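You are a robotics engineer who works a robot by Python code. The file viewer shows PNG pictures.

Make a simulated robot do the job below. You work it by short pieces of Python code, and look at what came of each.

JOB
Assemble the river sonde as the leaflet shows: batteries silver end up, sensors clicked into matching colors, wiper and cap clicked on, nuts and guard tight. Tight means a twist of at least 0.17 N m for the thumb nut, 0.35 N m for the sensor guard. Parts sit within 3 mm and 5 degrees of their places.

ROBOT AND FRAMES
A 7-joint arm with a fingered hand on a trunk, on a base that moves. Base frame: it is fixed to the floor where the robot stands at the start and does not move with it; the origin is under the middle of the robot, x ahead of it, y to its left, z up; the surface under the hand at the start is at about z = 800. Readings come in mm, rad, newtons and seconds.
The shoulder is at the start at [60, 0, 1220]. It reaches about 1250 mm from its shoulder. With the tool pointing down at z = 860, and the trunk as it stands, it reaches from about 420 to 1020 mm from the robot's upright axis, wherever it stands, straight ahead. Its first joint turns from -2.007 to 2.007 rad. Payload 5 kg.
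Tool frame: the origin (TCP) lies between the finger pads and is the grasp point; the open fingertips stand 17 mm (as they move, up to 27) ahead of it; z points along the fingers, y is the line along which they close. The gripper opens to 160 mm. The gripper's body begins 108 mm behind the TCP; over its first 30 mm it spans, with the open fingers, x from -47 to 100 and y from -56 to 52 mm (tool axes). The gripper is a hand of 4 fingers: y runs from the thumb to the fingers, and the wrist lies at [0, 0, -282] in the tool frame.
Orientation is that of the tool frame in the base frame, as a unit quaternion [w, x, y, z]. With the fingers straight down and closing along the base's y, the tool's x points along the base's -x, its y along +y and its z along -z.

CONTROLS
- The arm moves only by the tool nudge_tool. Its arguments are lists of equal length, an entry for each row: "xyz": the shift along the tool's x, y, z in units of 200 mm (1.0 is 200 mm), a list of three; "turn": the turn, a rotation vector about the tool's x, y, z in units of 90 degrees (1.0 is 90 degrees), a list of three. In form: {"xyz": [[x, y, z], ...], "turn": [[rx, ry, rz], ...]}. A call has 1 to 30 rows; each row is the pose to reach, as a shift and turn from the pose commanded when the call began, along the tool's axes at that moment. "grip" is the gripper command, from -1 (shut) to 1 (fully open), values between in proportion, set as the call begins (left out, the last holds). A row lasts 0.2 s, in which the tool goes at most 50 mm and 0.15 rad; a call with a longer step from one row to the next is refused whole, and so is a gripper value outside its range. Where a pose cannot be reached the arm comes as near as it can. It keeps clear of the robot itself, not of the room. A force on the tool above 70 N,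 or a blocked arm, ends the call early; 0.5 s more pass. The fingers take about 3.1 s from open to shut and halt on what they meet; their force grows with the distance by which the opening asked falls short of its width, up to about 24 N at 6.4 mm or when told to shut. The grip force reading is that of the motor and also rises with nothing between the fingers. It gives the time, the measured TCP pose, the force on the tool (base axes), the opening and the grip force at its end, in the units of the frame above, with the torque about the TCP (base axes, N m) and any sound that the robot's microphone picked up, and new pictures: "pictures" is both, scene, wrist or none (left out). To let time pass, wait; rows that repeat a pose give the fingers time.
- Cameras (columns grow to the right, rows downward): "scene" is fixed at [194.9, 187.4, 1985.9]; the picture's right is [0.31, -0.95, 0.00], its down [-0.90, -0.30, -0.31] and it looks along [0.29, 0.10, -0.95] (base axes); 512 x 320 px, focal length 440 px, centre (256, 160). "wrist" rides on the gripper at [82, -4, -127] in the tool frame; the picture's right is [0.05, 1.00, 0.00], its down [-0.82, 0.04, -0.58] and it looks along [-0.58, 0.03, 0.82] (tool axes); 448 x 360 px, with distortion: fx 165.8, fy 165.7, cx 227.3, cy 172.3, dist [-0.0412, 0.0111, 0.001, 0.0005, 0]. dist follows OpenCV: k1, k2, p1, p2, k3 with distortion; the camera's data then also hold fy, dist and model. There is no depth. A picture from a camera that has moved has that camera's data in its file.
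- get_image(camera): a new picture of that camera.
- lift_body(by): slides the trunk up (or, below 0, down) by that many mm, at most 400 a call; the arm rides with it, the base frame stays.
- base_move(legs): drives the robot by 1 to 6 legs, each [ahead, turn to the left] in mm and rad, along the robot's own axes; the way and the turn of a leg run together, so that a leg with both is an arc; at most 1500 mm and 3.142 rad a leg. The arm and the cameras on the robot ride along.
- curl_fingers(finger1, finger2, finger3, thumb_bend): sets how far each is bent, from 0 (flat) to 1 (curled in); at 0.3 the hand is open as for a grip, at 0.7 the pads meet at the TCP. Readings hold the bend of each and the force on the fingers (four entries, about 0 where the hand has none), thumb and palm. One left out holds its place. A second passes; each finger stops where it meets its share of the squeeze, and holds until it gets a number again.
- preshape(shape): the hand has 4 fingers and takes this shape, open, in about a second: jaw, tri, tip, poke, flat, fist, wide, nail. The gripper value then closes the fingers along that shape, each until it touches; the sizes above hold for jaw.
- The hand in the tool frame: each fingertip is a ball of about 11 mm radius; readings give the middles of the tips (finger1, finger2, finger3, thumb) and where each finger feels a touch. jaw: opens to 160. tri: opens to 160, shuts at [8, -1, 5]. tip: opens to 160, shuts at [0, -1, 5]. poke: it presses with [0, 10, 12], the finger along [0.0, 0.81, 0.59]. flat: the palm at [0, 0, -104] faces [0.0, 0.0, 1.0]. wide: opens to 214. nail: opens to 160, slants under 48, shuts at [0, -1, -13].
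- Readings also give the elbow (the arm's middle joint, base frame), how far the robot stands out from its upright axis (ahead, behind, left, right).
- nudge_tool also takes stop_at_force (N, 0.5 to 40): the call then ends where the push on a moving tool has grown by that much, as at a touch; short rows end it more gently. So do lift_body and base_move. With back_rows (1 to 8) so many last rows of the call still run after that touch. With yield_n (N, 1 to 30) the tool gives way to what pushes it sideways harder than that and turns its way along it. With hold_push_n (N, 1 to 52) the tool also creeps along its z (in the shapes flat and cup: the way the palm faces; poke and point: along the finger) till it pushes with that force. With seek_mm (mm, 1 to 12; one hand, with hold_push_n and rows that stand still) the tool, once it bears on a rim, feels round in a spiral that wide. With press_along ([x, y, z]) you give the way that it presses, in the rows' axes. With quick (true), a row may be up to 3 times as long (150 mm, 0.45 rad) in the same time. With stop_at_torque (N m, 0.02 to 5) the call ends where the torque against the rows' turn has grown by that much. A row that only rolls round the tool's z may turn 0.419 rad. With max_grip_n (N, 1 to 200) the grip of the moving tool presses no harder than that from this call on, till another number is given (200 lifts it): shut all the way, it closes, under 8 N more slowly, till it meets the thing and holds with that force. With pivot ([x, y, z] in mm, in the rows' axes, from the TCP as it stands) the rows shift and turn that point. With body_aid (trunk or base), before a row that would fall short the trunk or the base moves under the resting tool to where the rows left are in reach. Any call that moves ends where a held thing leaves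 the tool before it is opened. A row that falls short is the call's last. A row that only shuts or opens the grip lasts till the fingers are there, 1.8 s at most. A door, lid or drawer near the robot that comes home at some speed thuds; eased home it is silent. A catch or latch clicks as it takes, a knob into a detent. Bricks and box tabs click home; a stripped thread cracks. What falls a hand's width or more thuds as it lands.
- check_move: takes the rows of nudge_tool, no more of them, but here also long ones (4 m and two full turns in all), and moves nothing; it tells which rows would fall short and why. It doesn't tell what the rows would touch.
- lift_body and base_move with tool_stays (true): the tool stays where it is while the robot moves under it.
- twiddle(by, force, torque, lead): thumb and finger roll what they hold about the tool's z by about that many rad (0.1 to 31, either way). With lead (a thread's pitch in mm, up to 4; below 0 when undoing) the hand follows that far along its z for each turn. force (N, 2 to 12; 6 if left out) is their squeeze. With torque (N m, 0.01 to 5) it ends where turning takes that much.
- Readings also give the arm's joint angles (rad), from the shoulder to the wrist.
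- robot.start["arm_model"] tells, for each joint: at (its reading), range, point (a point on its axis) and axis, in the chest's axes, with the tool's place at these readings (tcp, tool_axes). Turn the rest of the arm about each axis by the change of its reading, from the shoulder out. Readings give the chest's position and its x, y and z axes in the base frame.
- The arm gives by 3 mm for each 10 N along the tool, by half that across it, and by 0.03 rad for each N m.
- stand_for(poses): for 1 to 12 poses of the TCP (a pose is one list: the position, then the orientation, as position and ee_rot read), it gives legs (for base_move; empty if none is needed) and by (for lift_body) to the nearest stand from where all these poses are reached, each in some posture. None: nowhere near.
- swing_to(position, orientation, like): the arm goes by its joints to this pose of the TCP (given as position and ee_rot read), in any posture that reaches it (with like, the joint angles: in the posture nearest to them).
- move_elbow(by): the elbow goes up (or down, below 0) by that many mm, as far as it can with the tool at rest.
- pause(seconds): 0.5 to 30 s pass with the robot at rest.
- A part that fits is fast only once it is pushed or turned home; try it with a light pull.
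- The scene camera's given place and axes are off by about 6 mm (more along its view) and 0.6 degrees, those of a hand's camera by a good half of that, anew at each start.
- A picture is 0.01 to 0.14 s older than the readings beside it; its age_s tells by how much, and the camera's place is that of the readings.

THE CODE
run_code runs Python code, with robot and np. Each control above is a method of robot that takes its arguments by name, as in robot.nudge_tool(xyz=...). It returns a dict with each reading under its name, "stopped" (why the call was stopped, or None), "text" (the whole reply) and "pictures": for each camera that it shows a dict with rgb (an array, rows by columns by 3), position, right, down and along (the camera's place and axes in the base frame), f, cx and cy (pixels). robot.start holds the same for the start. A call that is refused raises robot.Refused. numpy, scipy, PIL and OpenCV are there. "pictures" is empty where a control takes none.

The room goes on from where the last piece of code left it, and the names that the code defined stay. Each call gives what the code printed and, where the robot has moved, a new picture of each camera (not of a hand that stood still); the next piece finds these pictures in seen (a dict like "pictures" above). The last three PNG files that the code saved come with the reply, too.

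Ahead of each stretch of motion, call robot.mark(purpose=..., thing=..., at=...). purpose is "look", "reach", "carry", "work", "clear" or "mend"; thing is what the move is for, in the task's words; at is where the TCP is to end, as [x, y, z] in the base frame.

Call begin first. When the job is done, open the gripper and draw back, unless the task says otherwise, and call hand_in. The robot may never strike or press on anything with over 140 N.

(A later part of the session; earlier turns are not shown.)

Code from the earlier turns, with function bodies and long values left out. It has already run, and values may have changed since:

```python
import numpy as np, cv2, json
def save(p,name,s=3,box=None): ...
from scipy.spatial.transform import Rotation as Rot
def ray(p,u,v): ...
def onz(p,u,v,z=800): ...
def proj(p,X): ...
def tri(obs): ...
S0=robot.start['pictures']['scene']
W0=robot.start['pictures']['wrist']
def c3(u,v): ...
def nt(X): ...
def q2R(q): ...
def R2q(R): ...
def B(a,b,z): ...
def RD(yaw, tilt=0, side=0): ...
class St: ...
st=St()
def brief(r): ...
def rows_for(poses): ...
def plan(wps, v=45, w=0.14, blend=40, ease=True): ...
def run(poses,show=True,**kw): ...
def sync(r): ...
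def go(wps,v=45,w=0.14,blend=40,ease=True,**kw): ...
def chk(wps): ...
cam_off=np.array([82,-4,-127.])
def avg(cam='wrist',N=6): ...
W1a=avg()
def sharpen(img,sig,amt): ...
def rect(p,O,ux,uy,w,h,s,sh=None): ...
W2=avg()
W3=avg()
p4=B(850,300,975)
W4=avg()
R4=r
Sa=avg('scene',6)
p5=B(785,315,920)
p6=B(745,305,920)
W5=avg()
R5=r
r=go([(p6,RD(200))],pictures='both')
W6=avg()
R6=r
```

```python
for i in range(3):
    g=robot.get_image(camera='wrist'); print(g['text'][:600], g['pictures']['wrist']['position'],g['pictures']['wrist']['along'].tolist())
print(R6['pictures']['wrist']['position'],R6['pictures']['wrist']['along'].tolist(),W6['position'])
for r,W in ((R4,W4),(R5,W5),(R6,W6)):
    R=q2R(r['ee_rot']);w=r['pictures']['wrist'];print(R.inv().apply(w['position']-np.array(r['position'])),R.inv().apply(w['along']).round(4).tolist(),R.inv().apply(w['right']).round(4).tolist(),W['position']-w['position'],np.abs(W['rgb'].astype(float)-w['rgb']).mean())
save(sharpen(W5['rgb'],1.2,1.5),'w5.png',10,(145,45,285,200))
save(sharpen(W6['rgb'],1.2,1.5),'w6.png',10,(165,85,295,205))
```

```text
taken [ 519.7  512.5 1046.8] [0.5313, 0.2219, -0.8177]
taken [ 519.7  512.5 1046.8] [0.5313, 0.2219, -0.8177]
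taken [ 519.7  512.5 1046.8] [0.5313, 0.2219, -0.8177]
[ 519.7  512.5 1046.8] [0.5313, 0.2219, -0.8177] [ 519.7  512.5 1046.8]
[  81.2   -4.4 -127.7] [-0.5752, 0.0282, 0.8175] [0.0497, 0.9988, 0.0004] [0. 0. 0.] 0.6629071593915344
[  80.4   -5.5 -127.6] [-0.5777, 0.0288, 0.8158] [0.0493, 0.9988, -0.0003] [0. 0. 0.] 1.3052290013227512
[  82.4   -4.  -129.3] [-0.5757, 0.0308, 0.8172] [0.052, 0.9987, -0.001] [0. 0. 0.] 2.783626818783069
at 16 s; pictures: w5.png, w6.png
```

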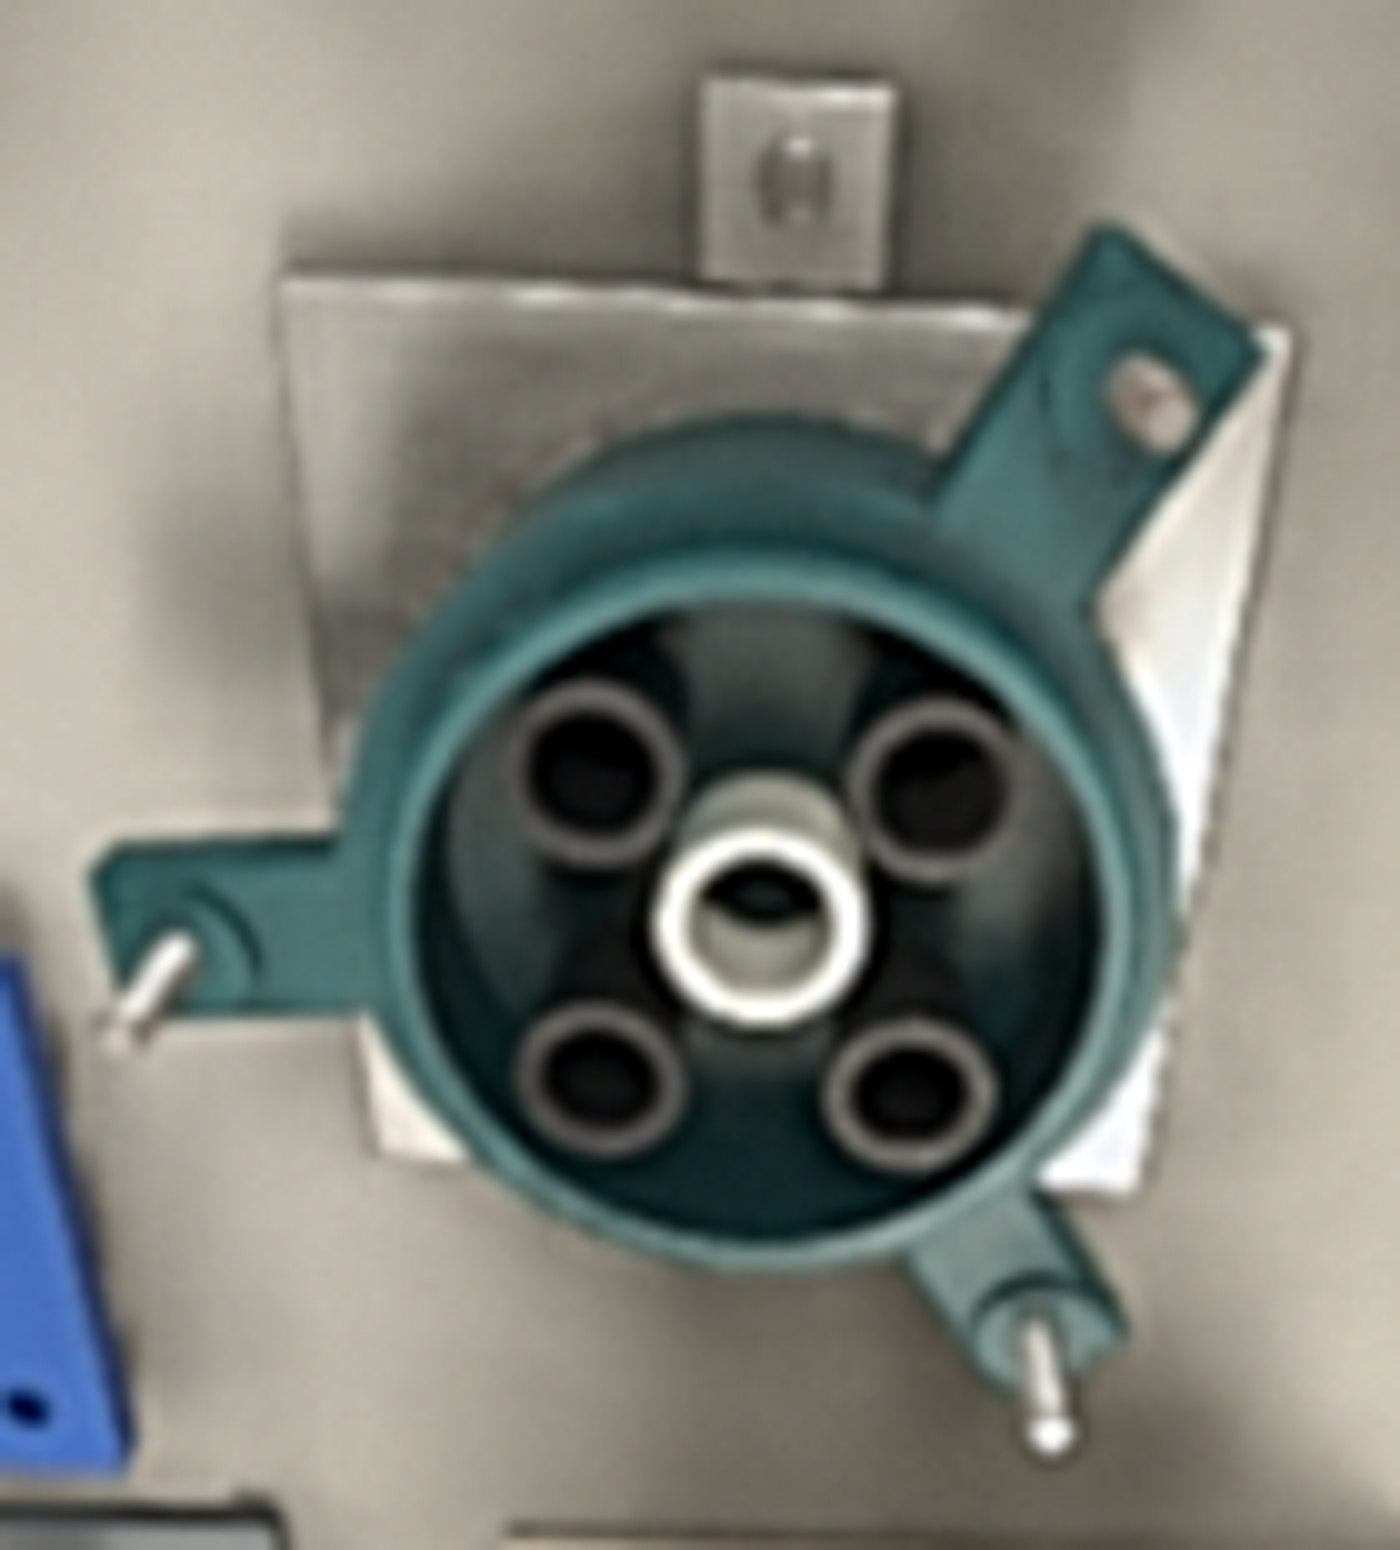

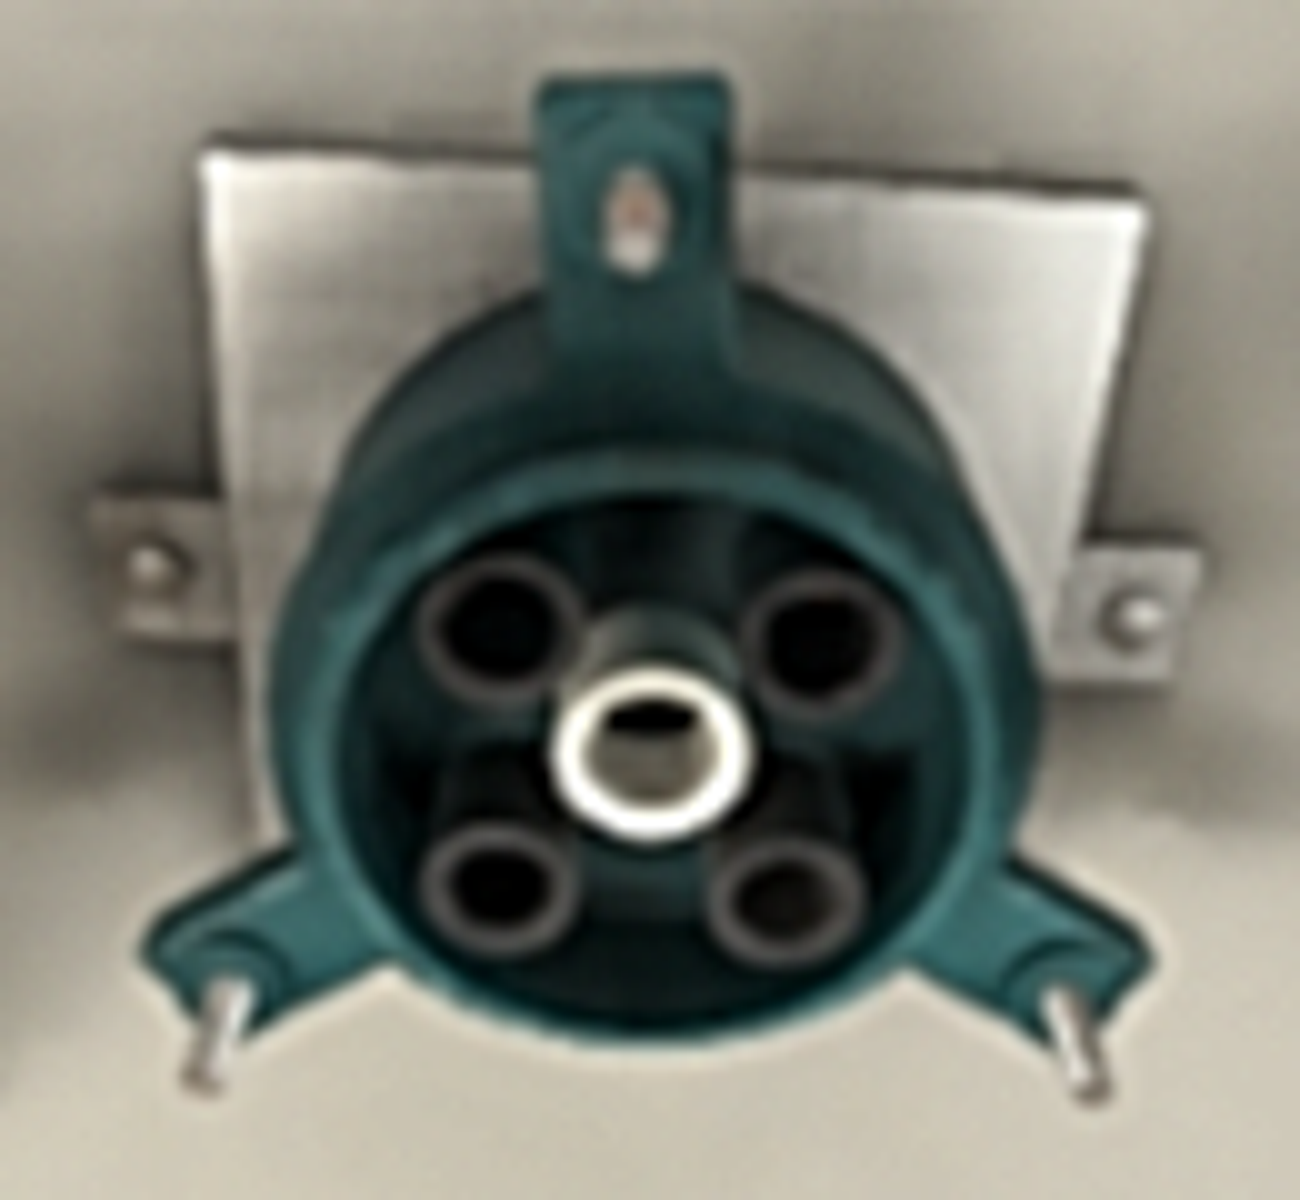

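```python
from scipy.optimize import least_squares
def cz(o,s):
    return lambda u,v:(o[0]+(u+.5)/s-.5,o[1]+(v+.5)/s-.5)
V={'W0':W0,'W1':W1a,'W2':W2,'W3':W3,'W4':W4,'W5':W5,'W6':W6,'S':Sa}
OBS={}
def add(view,f,d):
    for k,uv in d.items(): OBS[(view,k)]=f(*uv)
add('W6',cz((165,85),10),dict(bNM=(500,627),bNP=(820,642),bFM=(499,887),bFP=(786,900),tube=(651,753),sN=(636,246),sFM=(203,1073),sFP=(1093,1087),qN=(636,197),qFM=(228,990),qFP=(1063,1000),cNM=(203,152),cNP=(1147,205)))
add('W6',c3,dict(hFM=(392,105),hFP=(586,115),stL=(368,322)))
add('W5',cz((145,45),10),dict(bNP=(598,772),bFP=(935,790),bNM=(600,1078),bFM=(910,1094),tube=(762,925),sN=(120,1028),sFP=(1165,420),sFM=(1051,1433),qN=(178,948),qFP=(1140,388),qFM=(1040,1325),cNP=(281,280),cFP=(1290,328),cFM=(1140,1193),cNM=(380,1153),hFP=(26,1408)))
add('W5',c3,dict(hNP=(187,445),hNM=(246,549),hFM=(442,557),stL=(587,597)))
add('W4',cz((160,100),10),dict(bFP=(427,503),bFM=(667,532),bNP=(416,699),bNM=(637,725),tube=(540,606),sFP=(134,435),sFM=(947,510),sN=(528,995),qFP=(165,382),qFM=(918,445),qN=(537,920),hFP=(688,1014),hFM=(974,1043),cFP=(222,112),cFM=(947,208)))
add('W4',c3,dict(hNP=(668,695),hNM=(742,701),stL=(852,526),lfP=(968,245)))
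add('W3',c3,dict(cFP=(206,349),cFM=(405,356),lfP=(532,231),hFM=(453,559),sFP=(163,455)))
add('W1',c3,dict(cFP=(60,364),cFM=(243,369),lfP=(322,259)))
add('W0',c3,dict(hFM=(1228,177),stL=(1116,320),cNM=(1261,259)))
add('S',c3,dict(hFP=(585,458),hFM=(660,455),hNP=(584,581),hNM=(661,579),stL=(703,378)))
add('S',cz((60,60),8),dict(bFP=(882,303),bFM=(997,301),bNP=(880,407),bNM=(995,404),tube=(941,360),cNP=(785,582),cNM=(1142,571)))
Rm=np.array([[0.0505,0.9987,-0.0003],[0,0,0],[-0.5763,0.0293,0.8167]]);Rm[1]=np.cross(Rm[2],Rm[0]);Rm=Rot.from_matrix(Rm.T)
def camR(p): return Rot.from_matrix(np.array([p['right'],p['down'],p['along']]).T)
def withpose(p,pos,R):
    q=dict(p);M=R.as_matrix();q.update(position=pos,right=M[:,0],down=M[:,1],along=M[:,2]);return q
def corr(p,c,d=None):
    # c: mount correction in camera axes (t mm, r mrad); d: per-view correction (base t, rot about the tcp)
    R=camR(p);pos=p['position']+R.apply(c[:3]);R=R*Rot.from_rotvec(np.array(c[3:])/1000)
    if d is not None: pos=pos+d[:3];R=Rot.from_rotvec(np.array(d[3:])/1000)*R
    return withpose(p,pos,R)
CAL={'w':np.zeros(6),'s':np.zeros(6),'d':{}};PT={}
def cam(name):
    return corr(V[name],CAL['s'] if name[0]=='S' else CAL['w'],CAL['d'].get(name))
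def bundle(sp=0.7,sr=1.5,show=True):
    vs=sorted({v for v,k in OBS if v[0]=='W'})
    ks=[k for k in sorted({k for v,k in OBS}) if sum(1 for v,kk in OBS if kk==k)>=2]
    X0=[tri([(cam(v),*OBS[(v,kk)]) for v,kk in OBS if kk==k])[0] for k in ks]
    byv={v:[k for k in ks if (v,k) in OBS] for v in {v for v,k in OBS}}
    def un(x):
        return x[:6],x[6:12],{v:x[12+6*i:18+6*i] for i,v in enumerate(vs)},dict(zip(ks,x[12+6*len(vs):].reshape(-1,3)))
    def f(x,rep=False):
        cw,cs,d,P=un(x);out=[cw[:3]/3,cw[3:]/6,cs[:3]/6,cs[3:]/10]
        for v in vs: out+=[d[v][:3]/sp,d[v][3:]/sr]
        for v in sorted(byv):
            if not byv[v]: continue
            c=corr(V[v],cs if v[0]=='S' else cw,d.get(v))
            e=proj(c,np.array([P[k] for k in byv[v]]))-np.array([OBS[(v,k)] for k in byv[v]])
            if rep: print(v,'rms %.2f'%np.sqrt((e**2).mean()),[(k,ee.round(1).tolist()) for k,ee in zip(byv[v],e) if np.abs(ee).max()>.6],d.get(v))
            e=e.ravel()/.25; out.append(np.sign(e)*np.sqrt(2*(np.sqrt(1+e*e/2)-1)*2))
        return np.concatenate(out)
    x0=np.r_[CAL['w'],CAL['s'],np.concatenate([CAL['d'].get(v,np.zeros(6)) for v in vs]),np.ravel(X0)]
    s=least_squares(f,x0);cw,cs,d,P=un(s.x);CAL.update(w=cw,s=cs,d=d);PT.update(P)
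    if show:
        f(s.x,True);C=np.linalg.inv(s.jac.T@s.jac);print('cw',cw,np.sqrt(np.diag(C))[:6],'cs',cs)
bundle()
for k,X in PT.items(): print(k,nt(X))
print('cam in tool',cam_off+Rm.apply(CAL['w'][:3]))
```

```text
S rms 0.14 [] None
W0 rms 0.36 [('cNM', [0.2, 0.7])] [ 0.1  0.3  0.2  1.2 -0.2 -0.5]
W1 rms 0.13 [] [-0.3  0.2  0.6  0.9  1.3 -0.3]
W3 rms 8.38 [('hFM', [26.5, 0.4])] [ 0.6 -0.1  0.4 -0.6  0.3  0.5]
W4 rms 0.19 [('stL', [-0.7, 0.2])] [ 0.2  0.3 -0.4 -0.1 -0.3 -1.7]
W5 rms 5.62 [('hFP', [-9.7, -34.2]), ('qFM', [-0.1, 0.7])] [-0.  -0.8 -0.6  1.4  0.4  1. ]
W6 rms 0.30 [('qFM', [1.2, -0.1])] [-0.5  0.1 -0.3 -0.7 -0.4  0.6]
cw [ 2.2  1.2  0.7 -2.4 -2.8  0.2] [0.6 1.7 2.1 2.1 1.6 1.8] cs [ 0.2  0.9 -2.1 -4.9  0.1  6.7]
bFM [799.6 291.4 859.8]
bFP [799.7 331.3 860.1]
bNM [759.9 291.6 859.5]
bNP [760.5 331.5 859.3]
cFM [844.2 246.5 808.4]
cFP [843.6 375.8 807.8]
cNM [715.8 246.8 807. ]
cNP [716.6 375.5 809.4]
hFM [648.4 196.9 819. ]
hFP [649.1 266.5 818.5]
hNM [528.8 197.5 819.5]
hNP [529.8 267.7 819.5]
lfP [921.  153.2 808.2]
qFM [820.8 253.3 858.8]
qFP [816.3 373.6 859.7]
qN [708.1 306.  856.8]
sFM [820.  251.7 878.7]
sFP [815.7 373.4 878.7]
sN [708.  305.9 878. ]
stL [730.5 154.4 803.8]
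tube [779.9 311.5 855.1]
cam in tool [  80.7   -1.7 -127.1]
at 16 s; pictures: none, as the robot has not moved
```

```python
OBS[('W3','hFP')]=OBS.pop(('W3','hFM')); OBS[('W5','hFM')]=OBS.pop(('W5','hFP'))
bundle(show=False)
def shot(name,N=4):
    p=avg('wrist',N);V[name]=p;RR[name]=st.r;CMD[name]=(st.p.copy(),st.R);return p
RR={};CMD={}
p7=B(560,60,930)
robot.mark(purpose='reach',thing='orange cartridge',at=B(535,-255,900).tolist())
r=go([(B(640,180,945),RD(200)),(p7,RD(200))],pictures='both');W7=shot('W7')
r=go([(B(545,-140,935),RD(200))],pictures='both');W8=shot('W8')
save(W7,'w7.png',3);save(W8,'w8.png',3)
```

```text
t 17.8 pos [505.3, 250.8, 930.9] yaw -160.4 z [0.0, -0.002, -1.0] F [0.5, -0.9, 0.7] T [0.04, 0.03, 0.0] w 160.0 g 0.1 stop None
t 19.4 pos [560.1, 57.0, 932.0] yaw -160.2 z [-0.002, 0.002, -1.0] F [1.0, 0.8, 0.1] T [-0.01, -0.02, -0.02] w 160.0 g 0.1 stop None
at 19 s; pictures: scene, wrist, w7.png, w8.png
```

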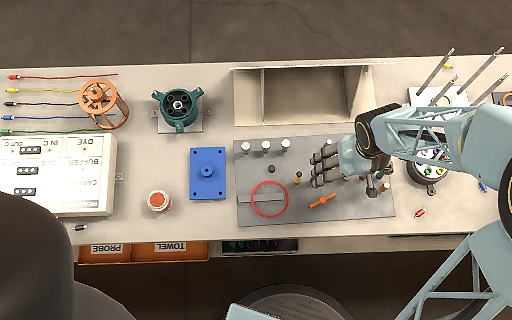

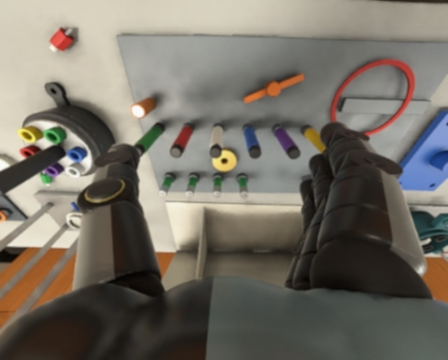

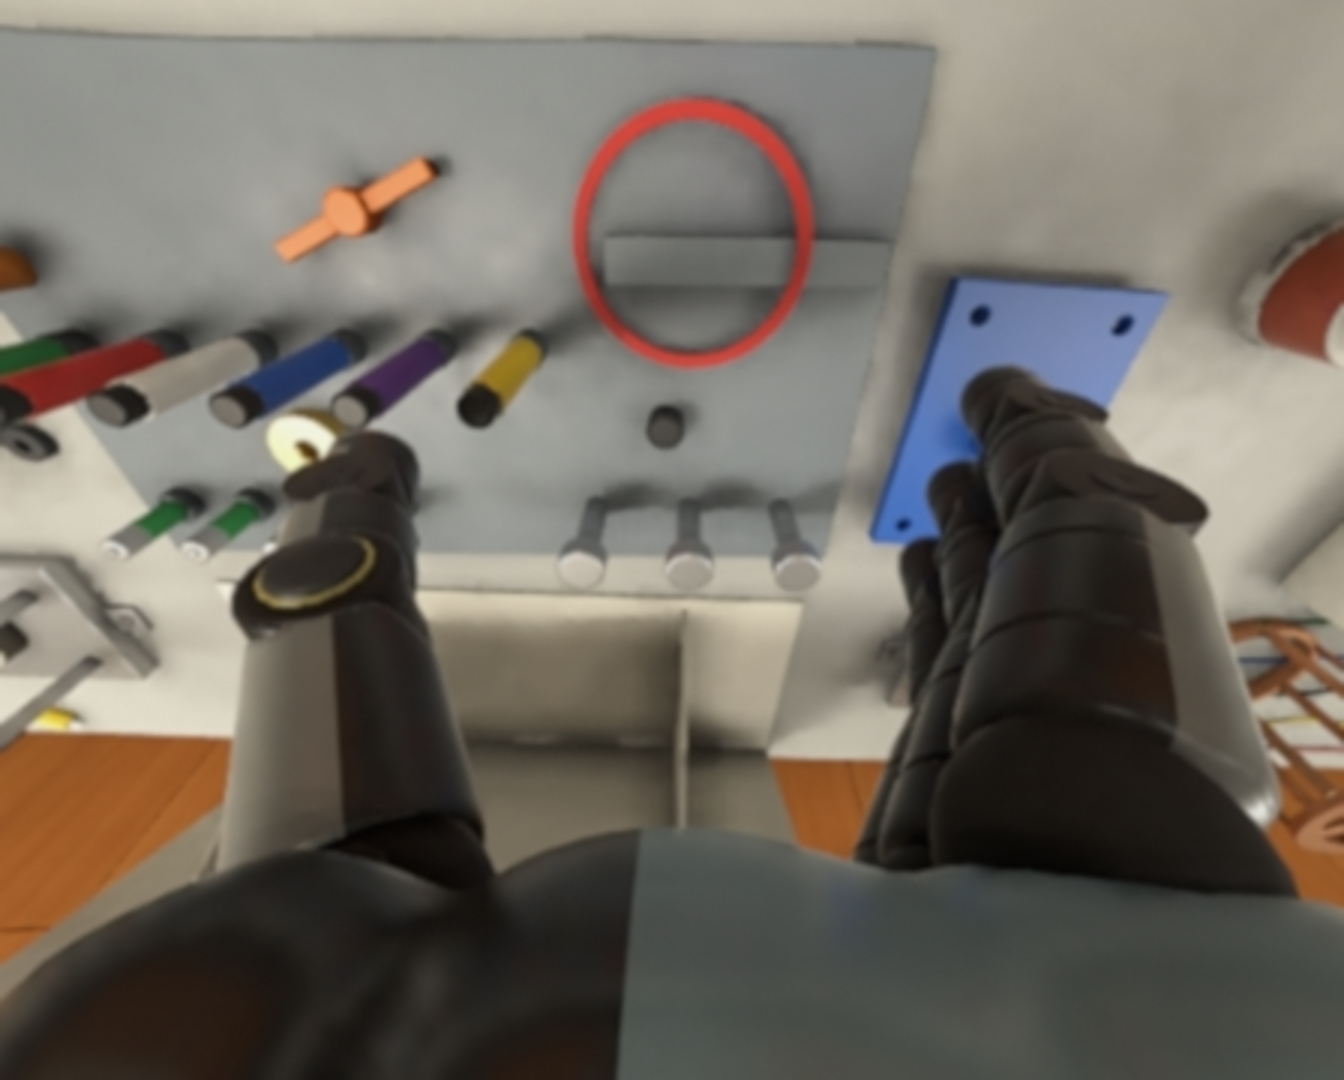

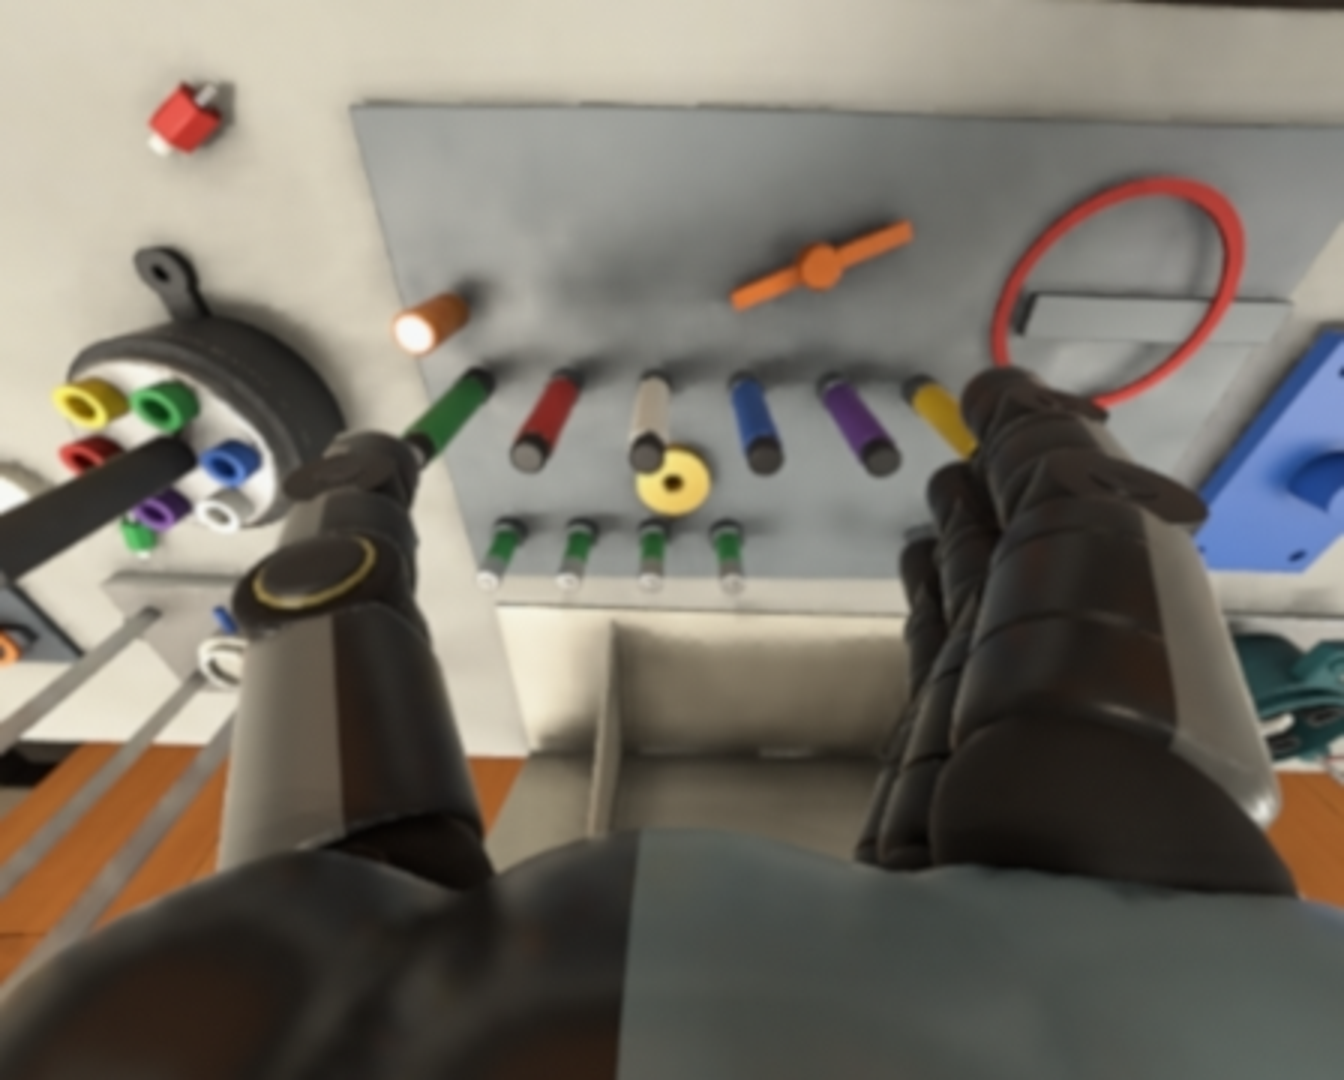

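```python
def zoom(p,name,box,s=8,sh=(1.2,1.2)): save(sharpen(p['rgb'],*sh),name,s,box)
zoom(W8,'a.png',(125,65,315,205))
zoom(W7,'b.png',(0,45,190,200))
zoom(W7,'c.png',(175,25,315,205),7)
```

```text
at 19 s; pictures: a.png, b.png, c.png
```

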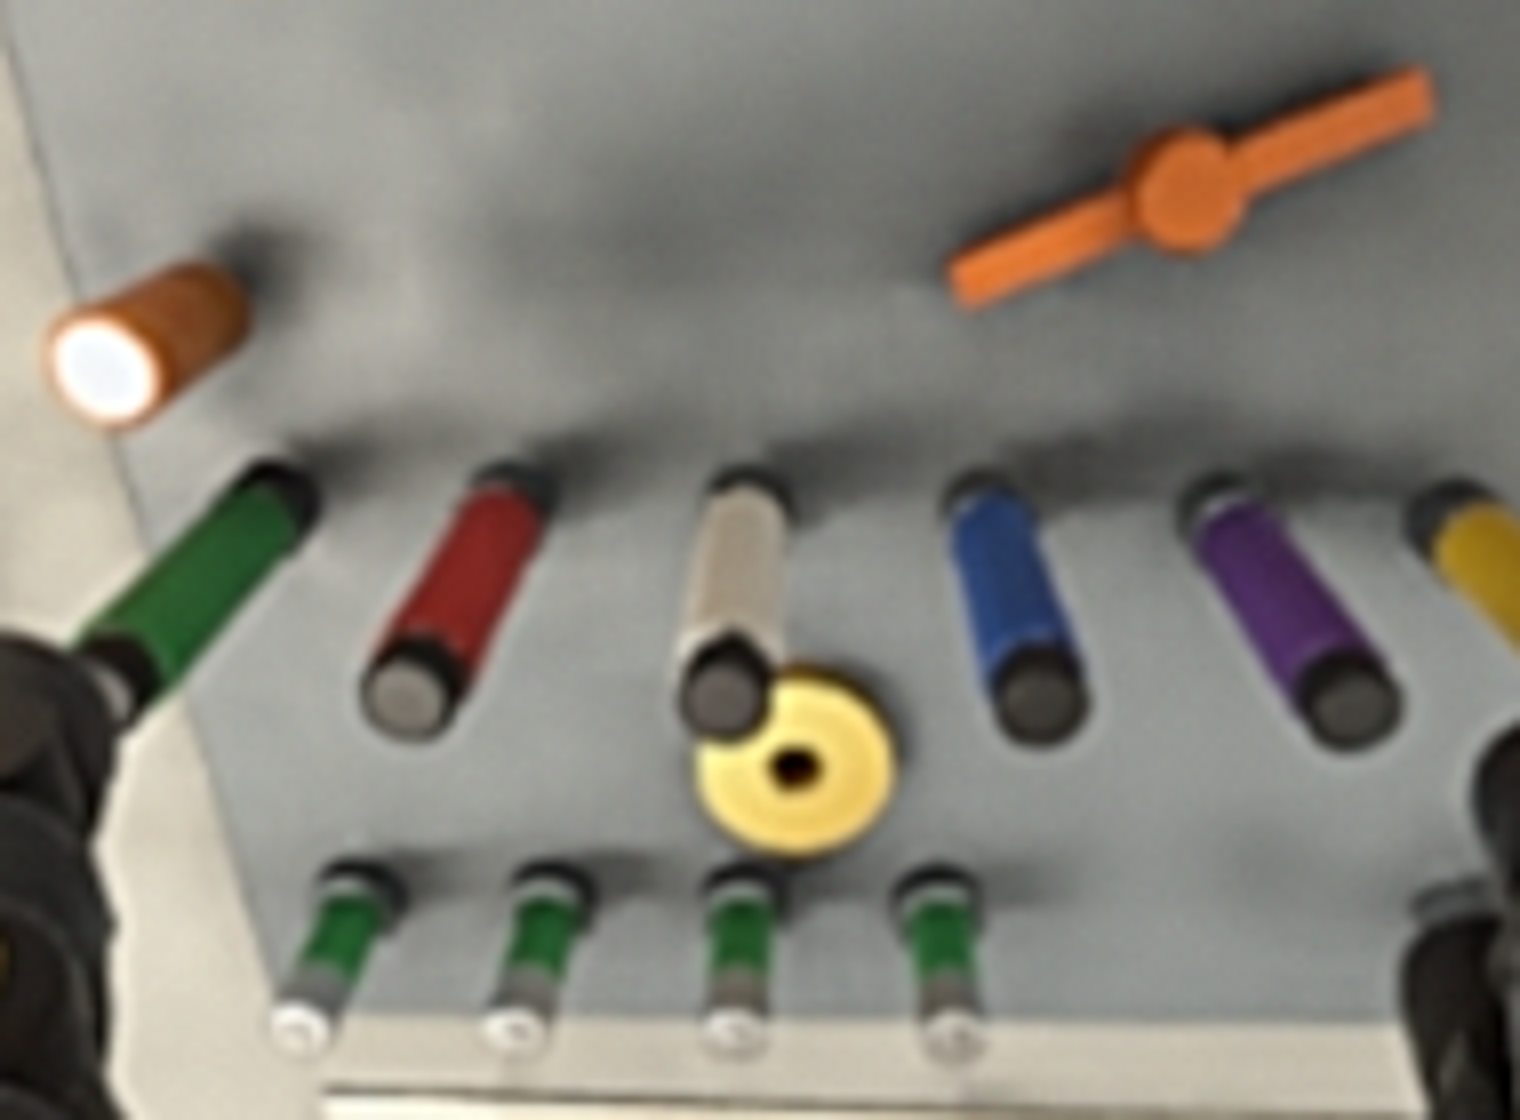

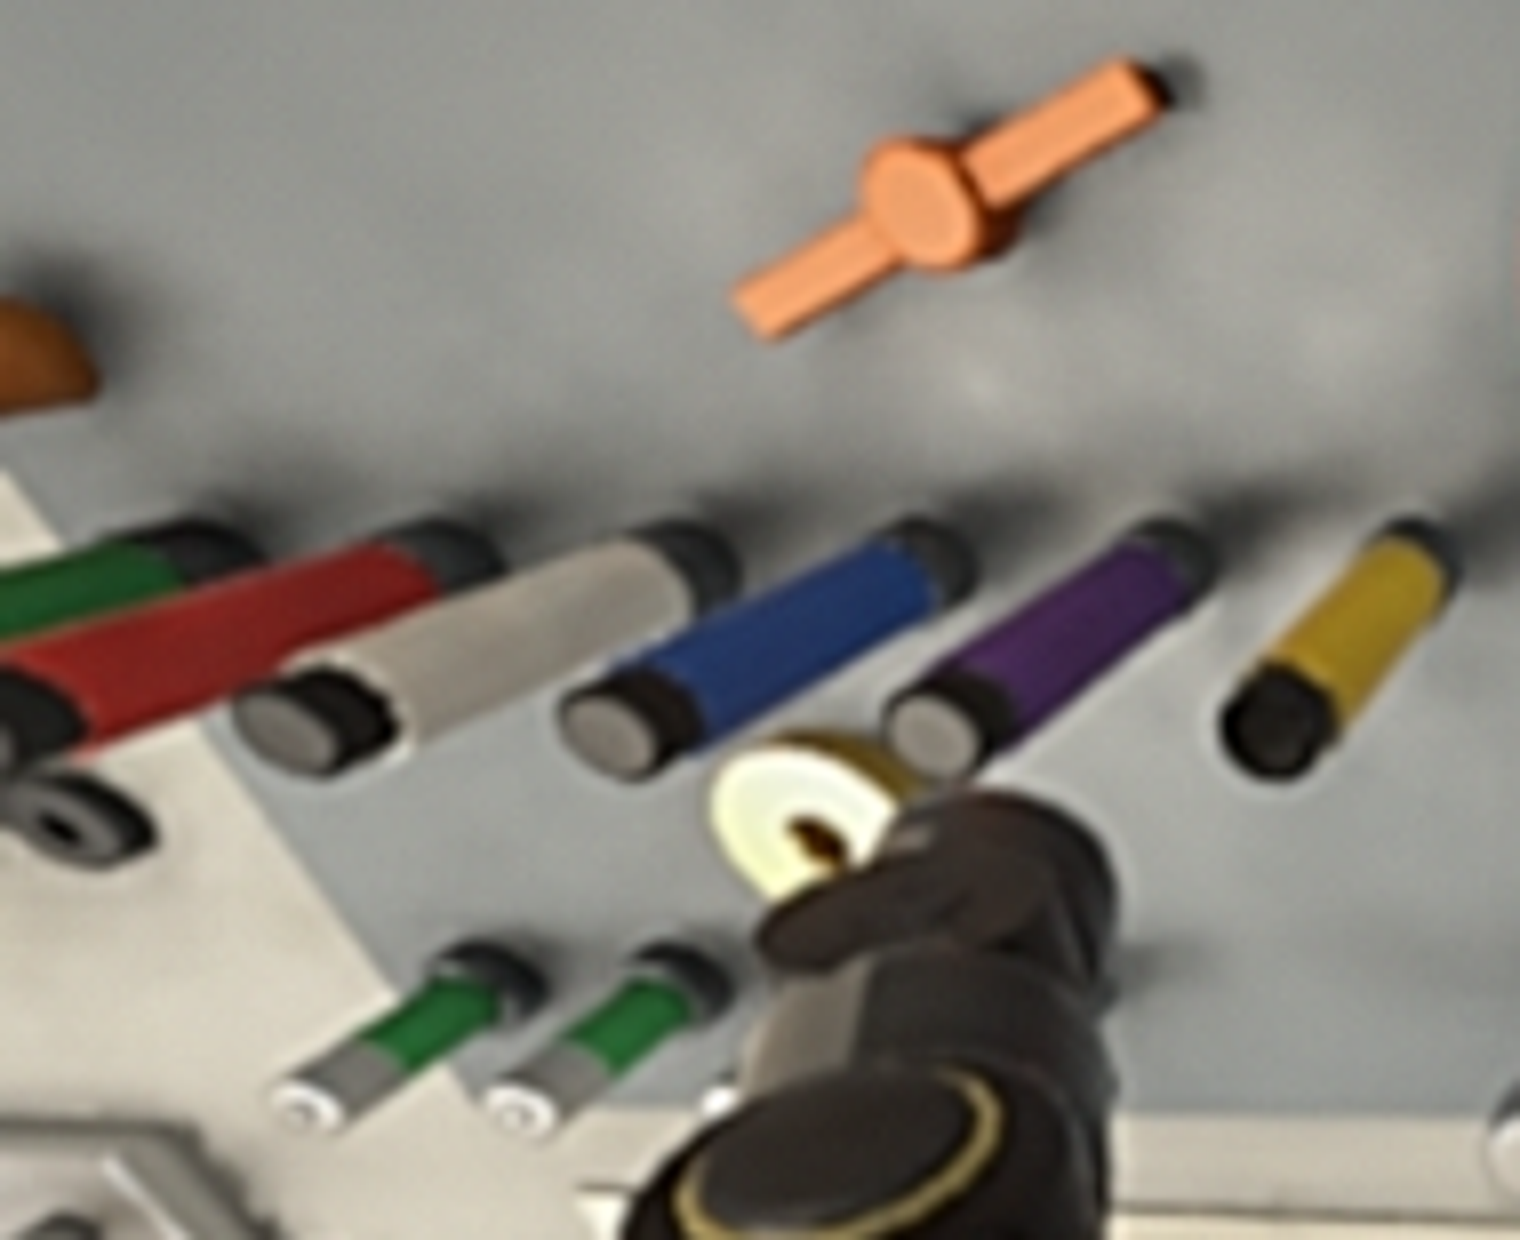

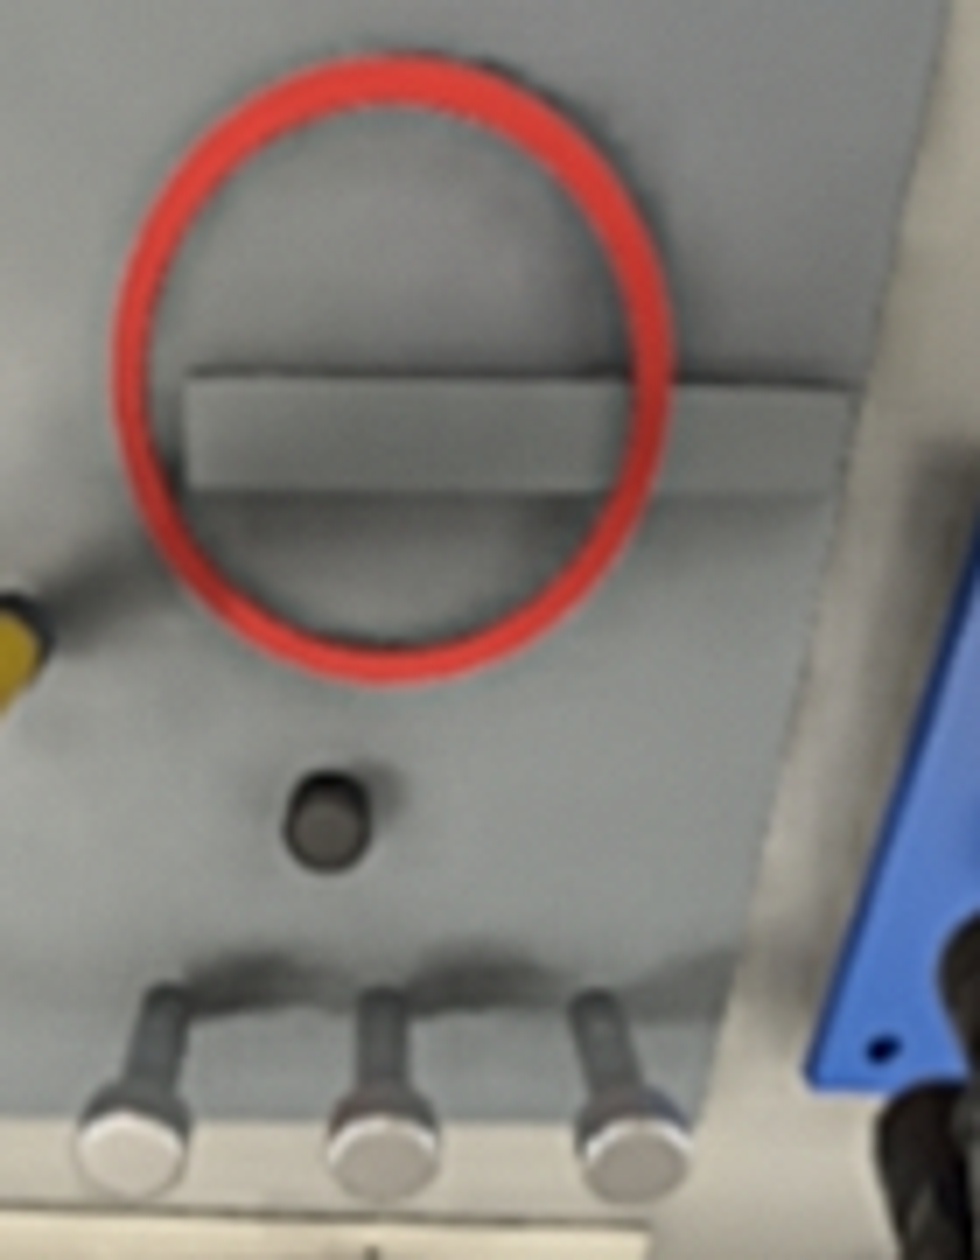

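```python
zoom(W0,'a.png',(150,0,340,145))
zoom(W0,'b.png',(290,20,420,110),10)
zoom(Sa,'c.png',(230,130,460,230),7,(1,0))
```

```text
at 19 s; pictures: a.png, b.png, c.png
```

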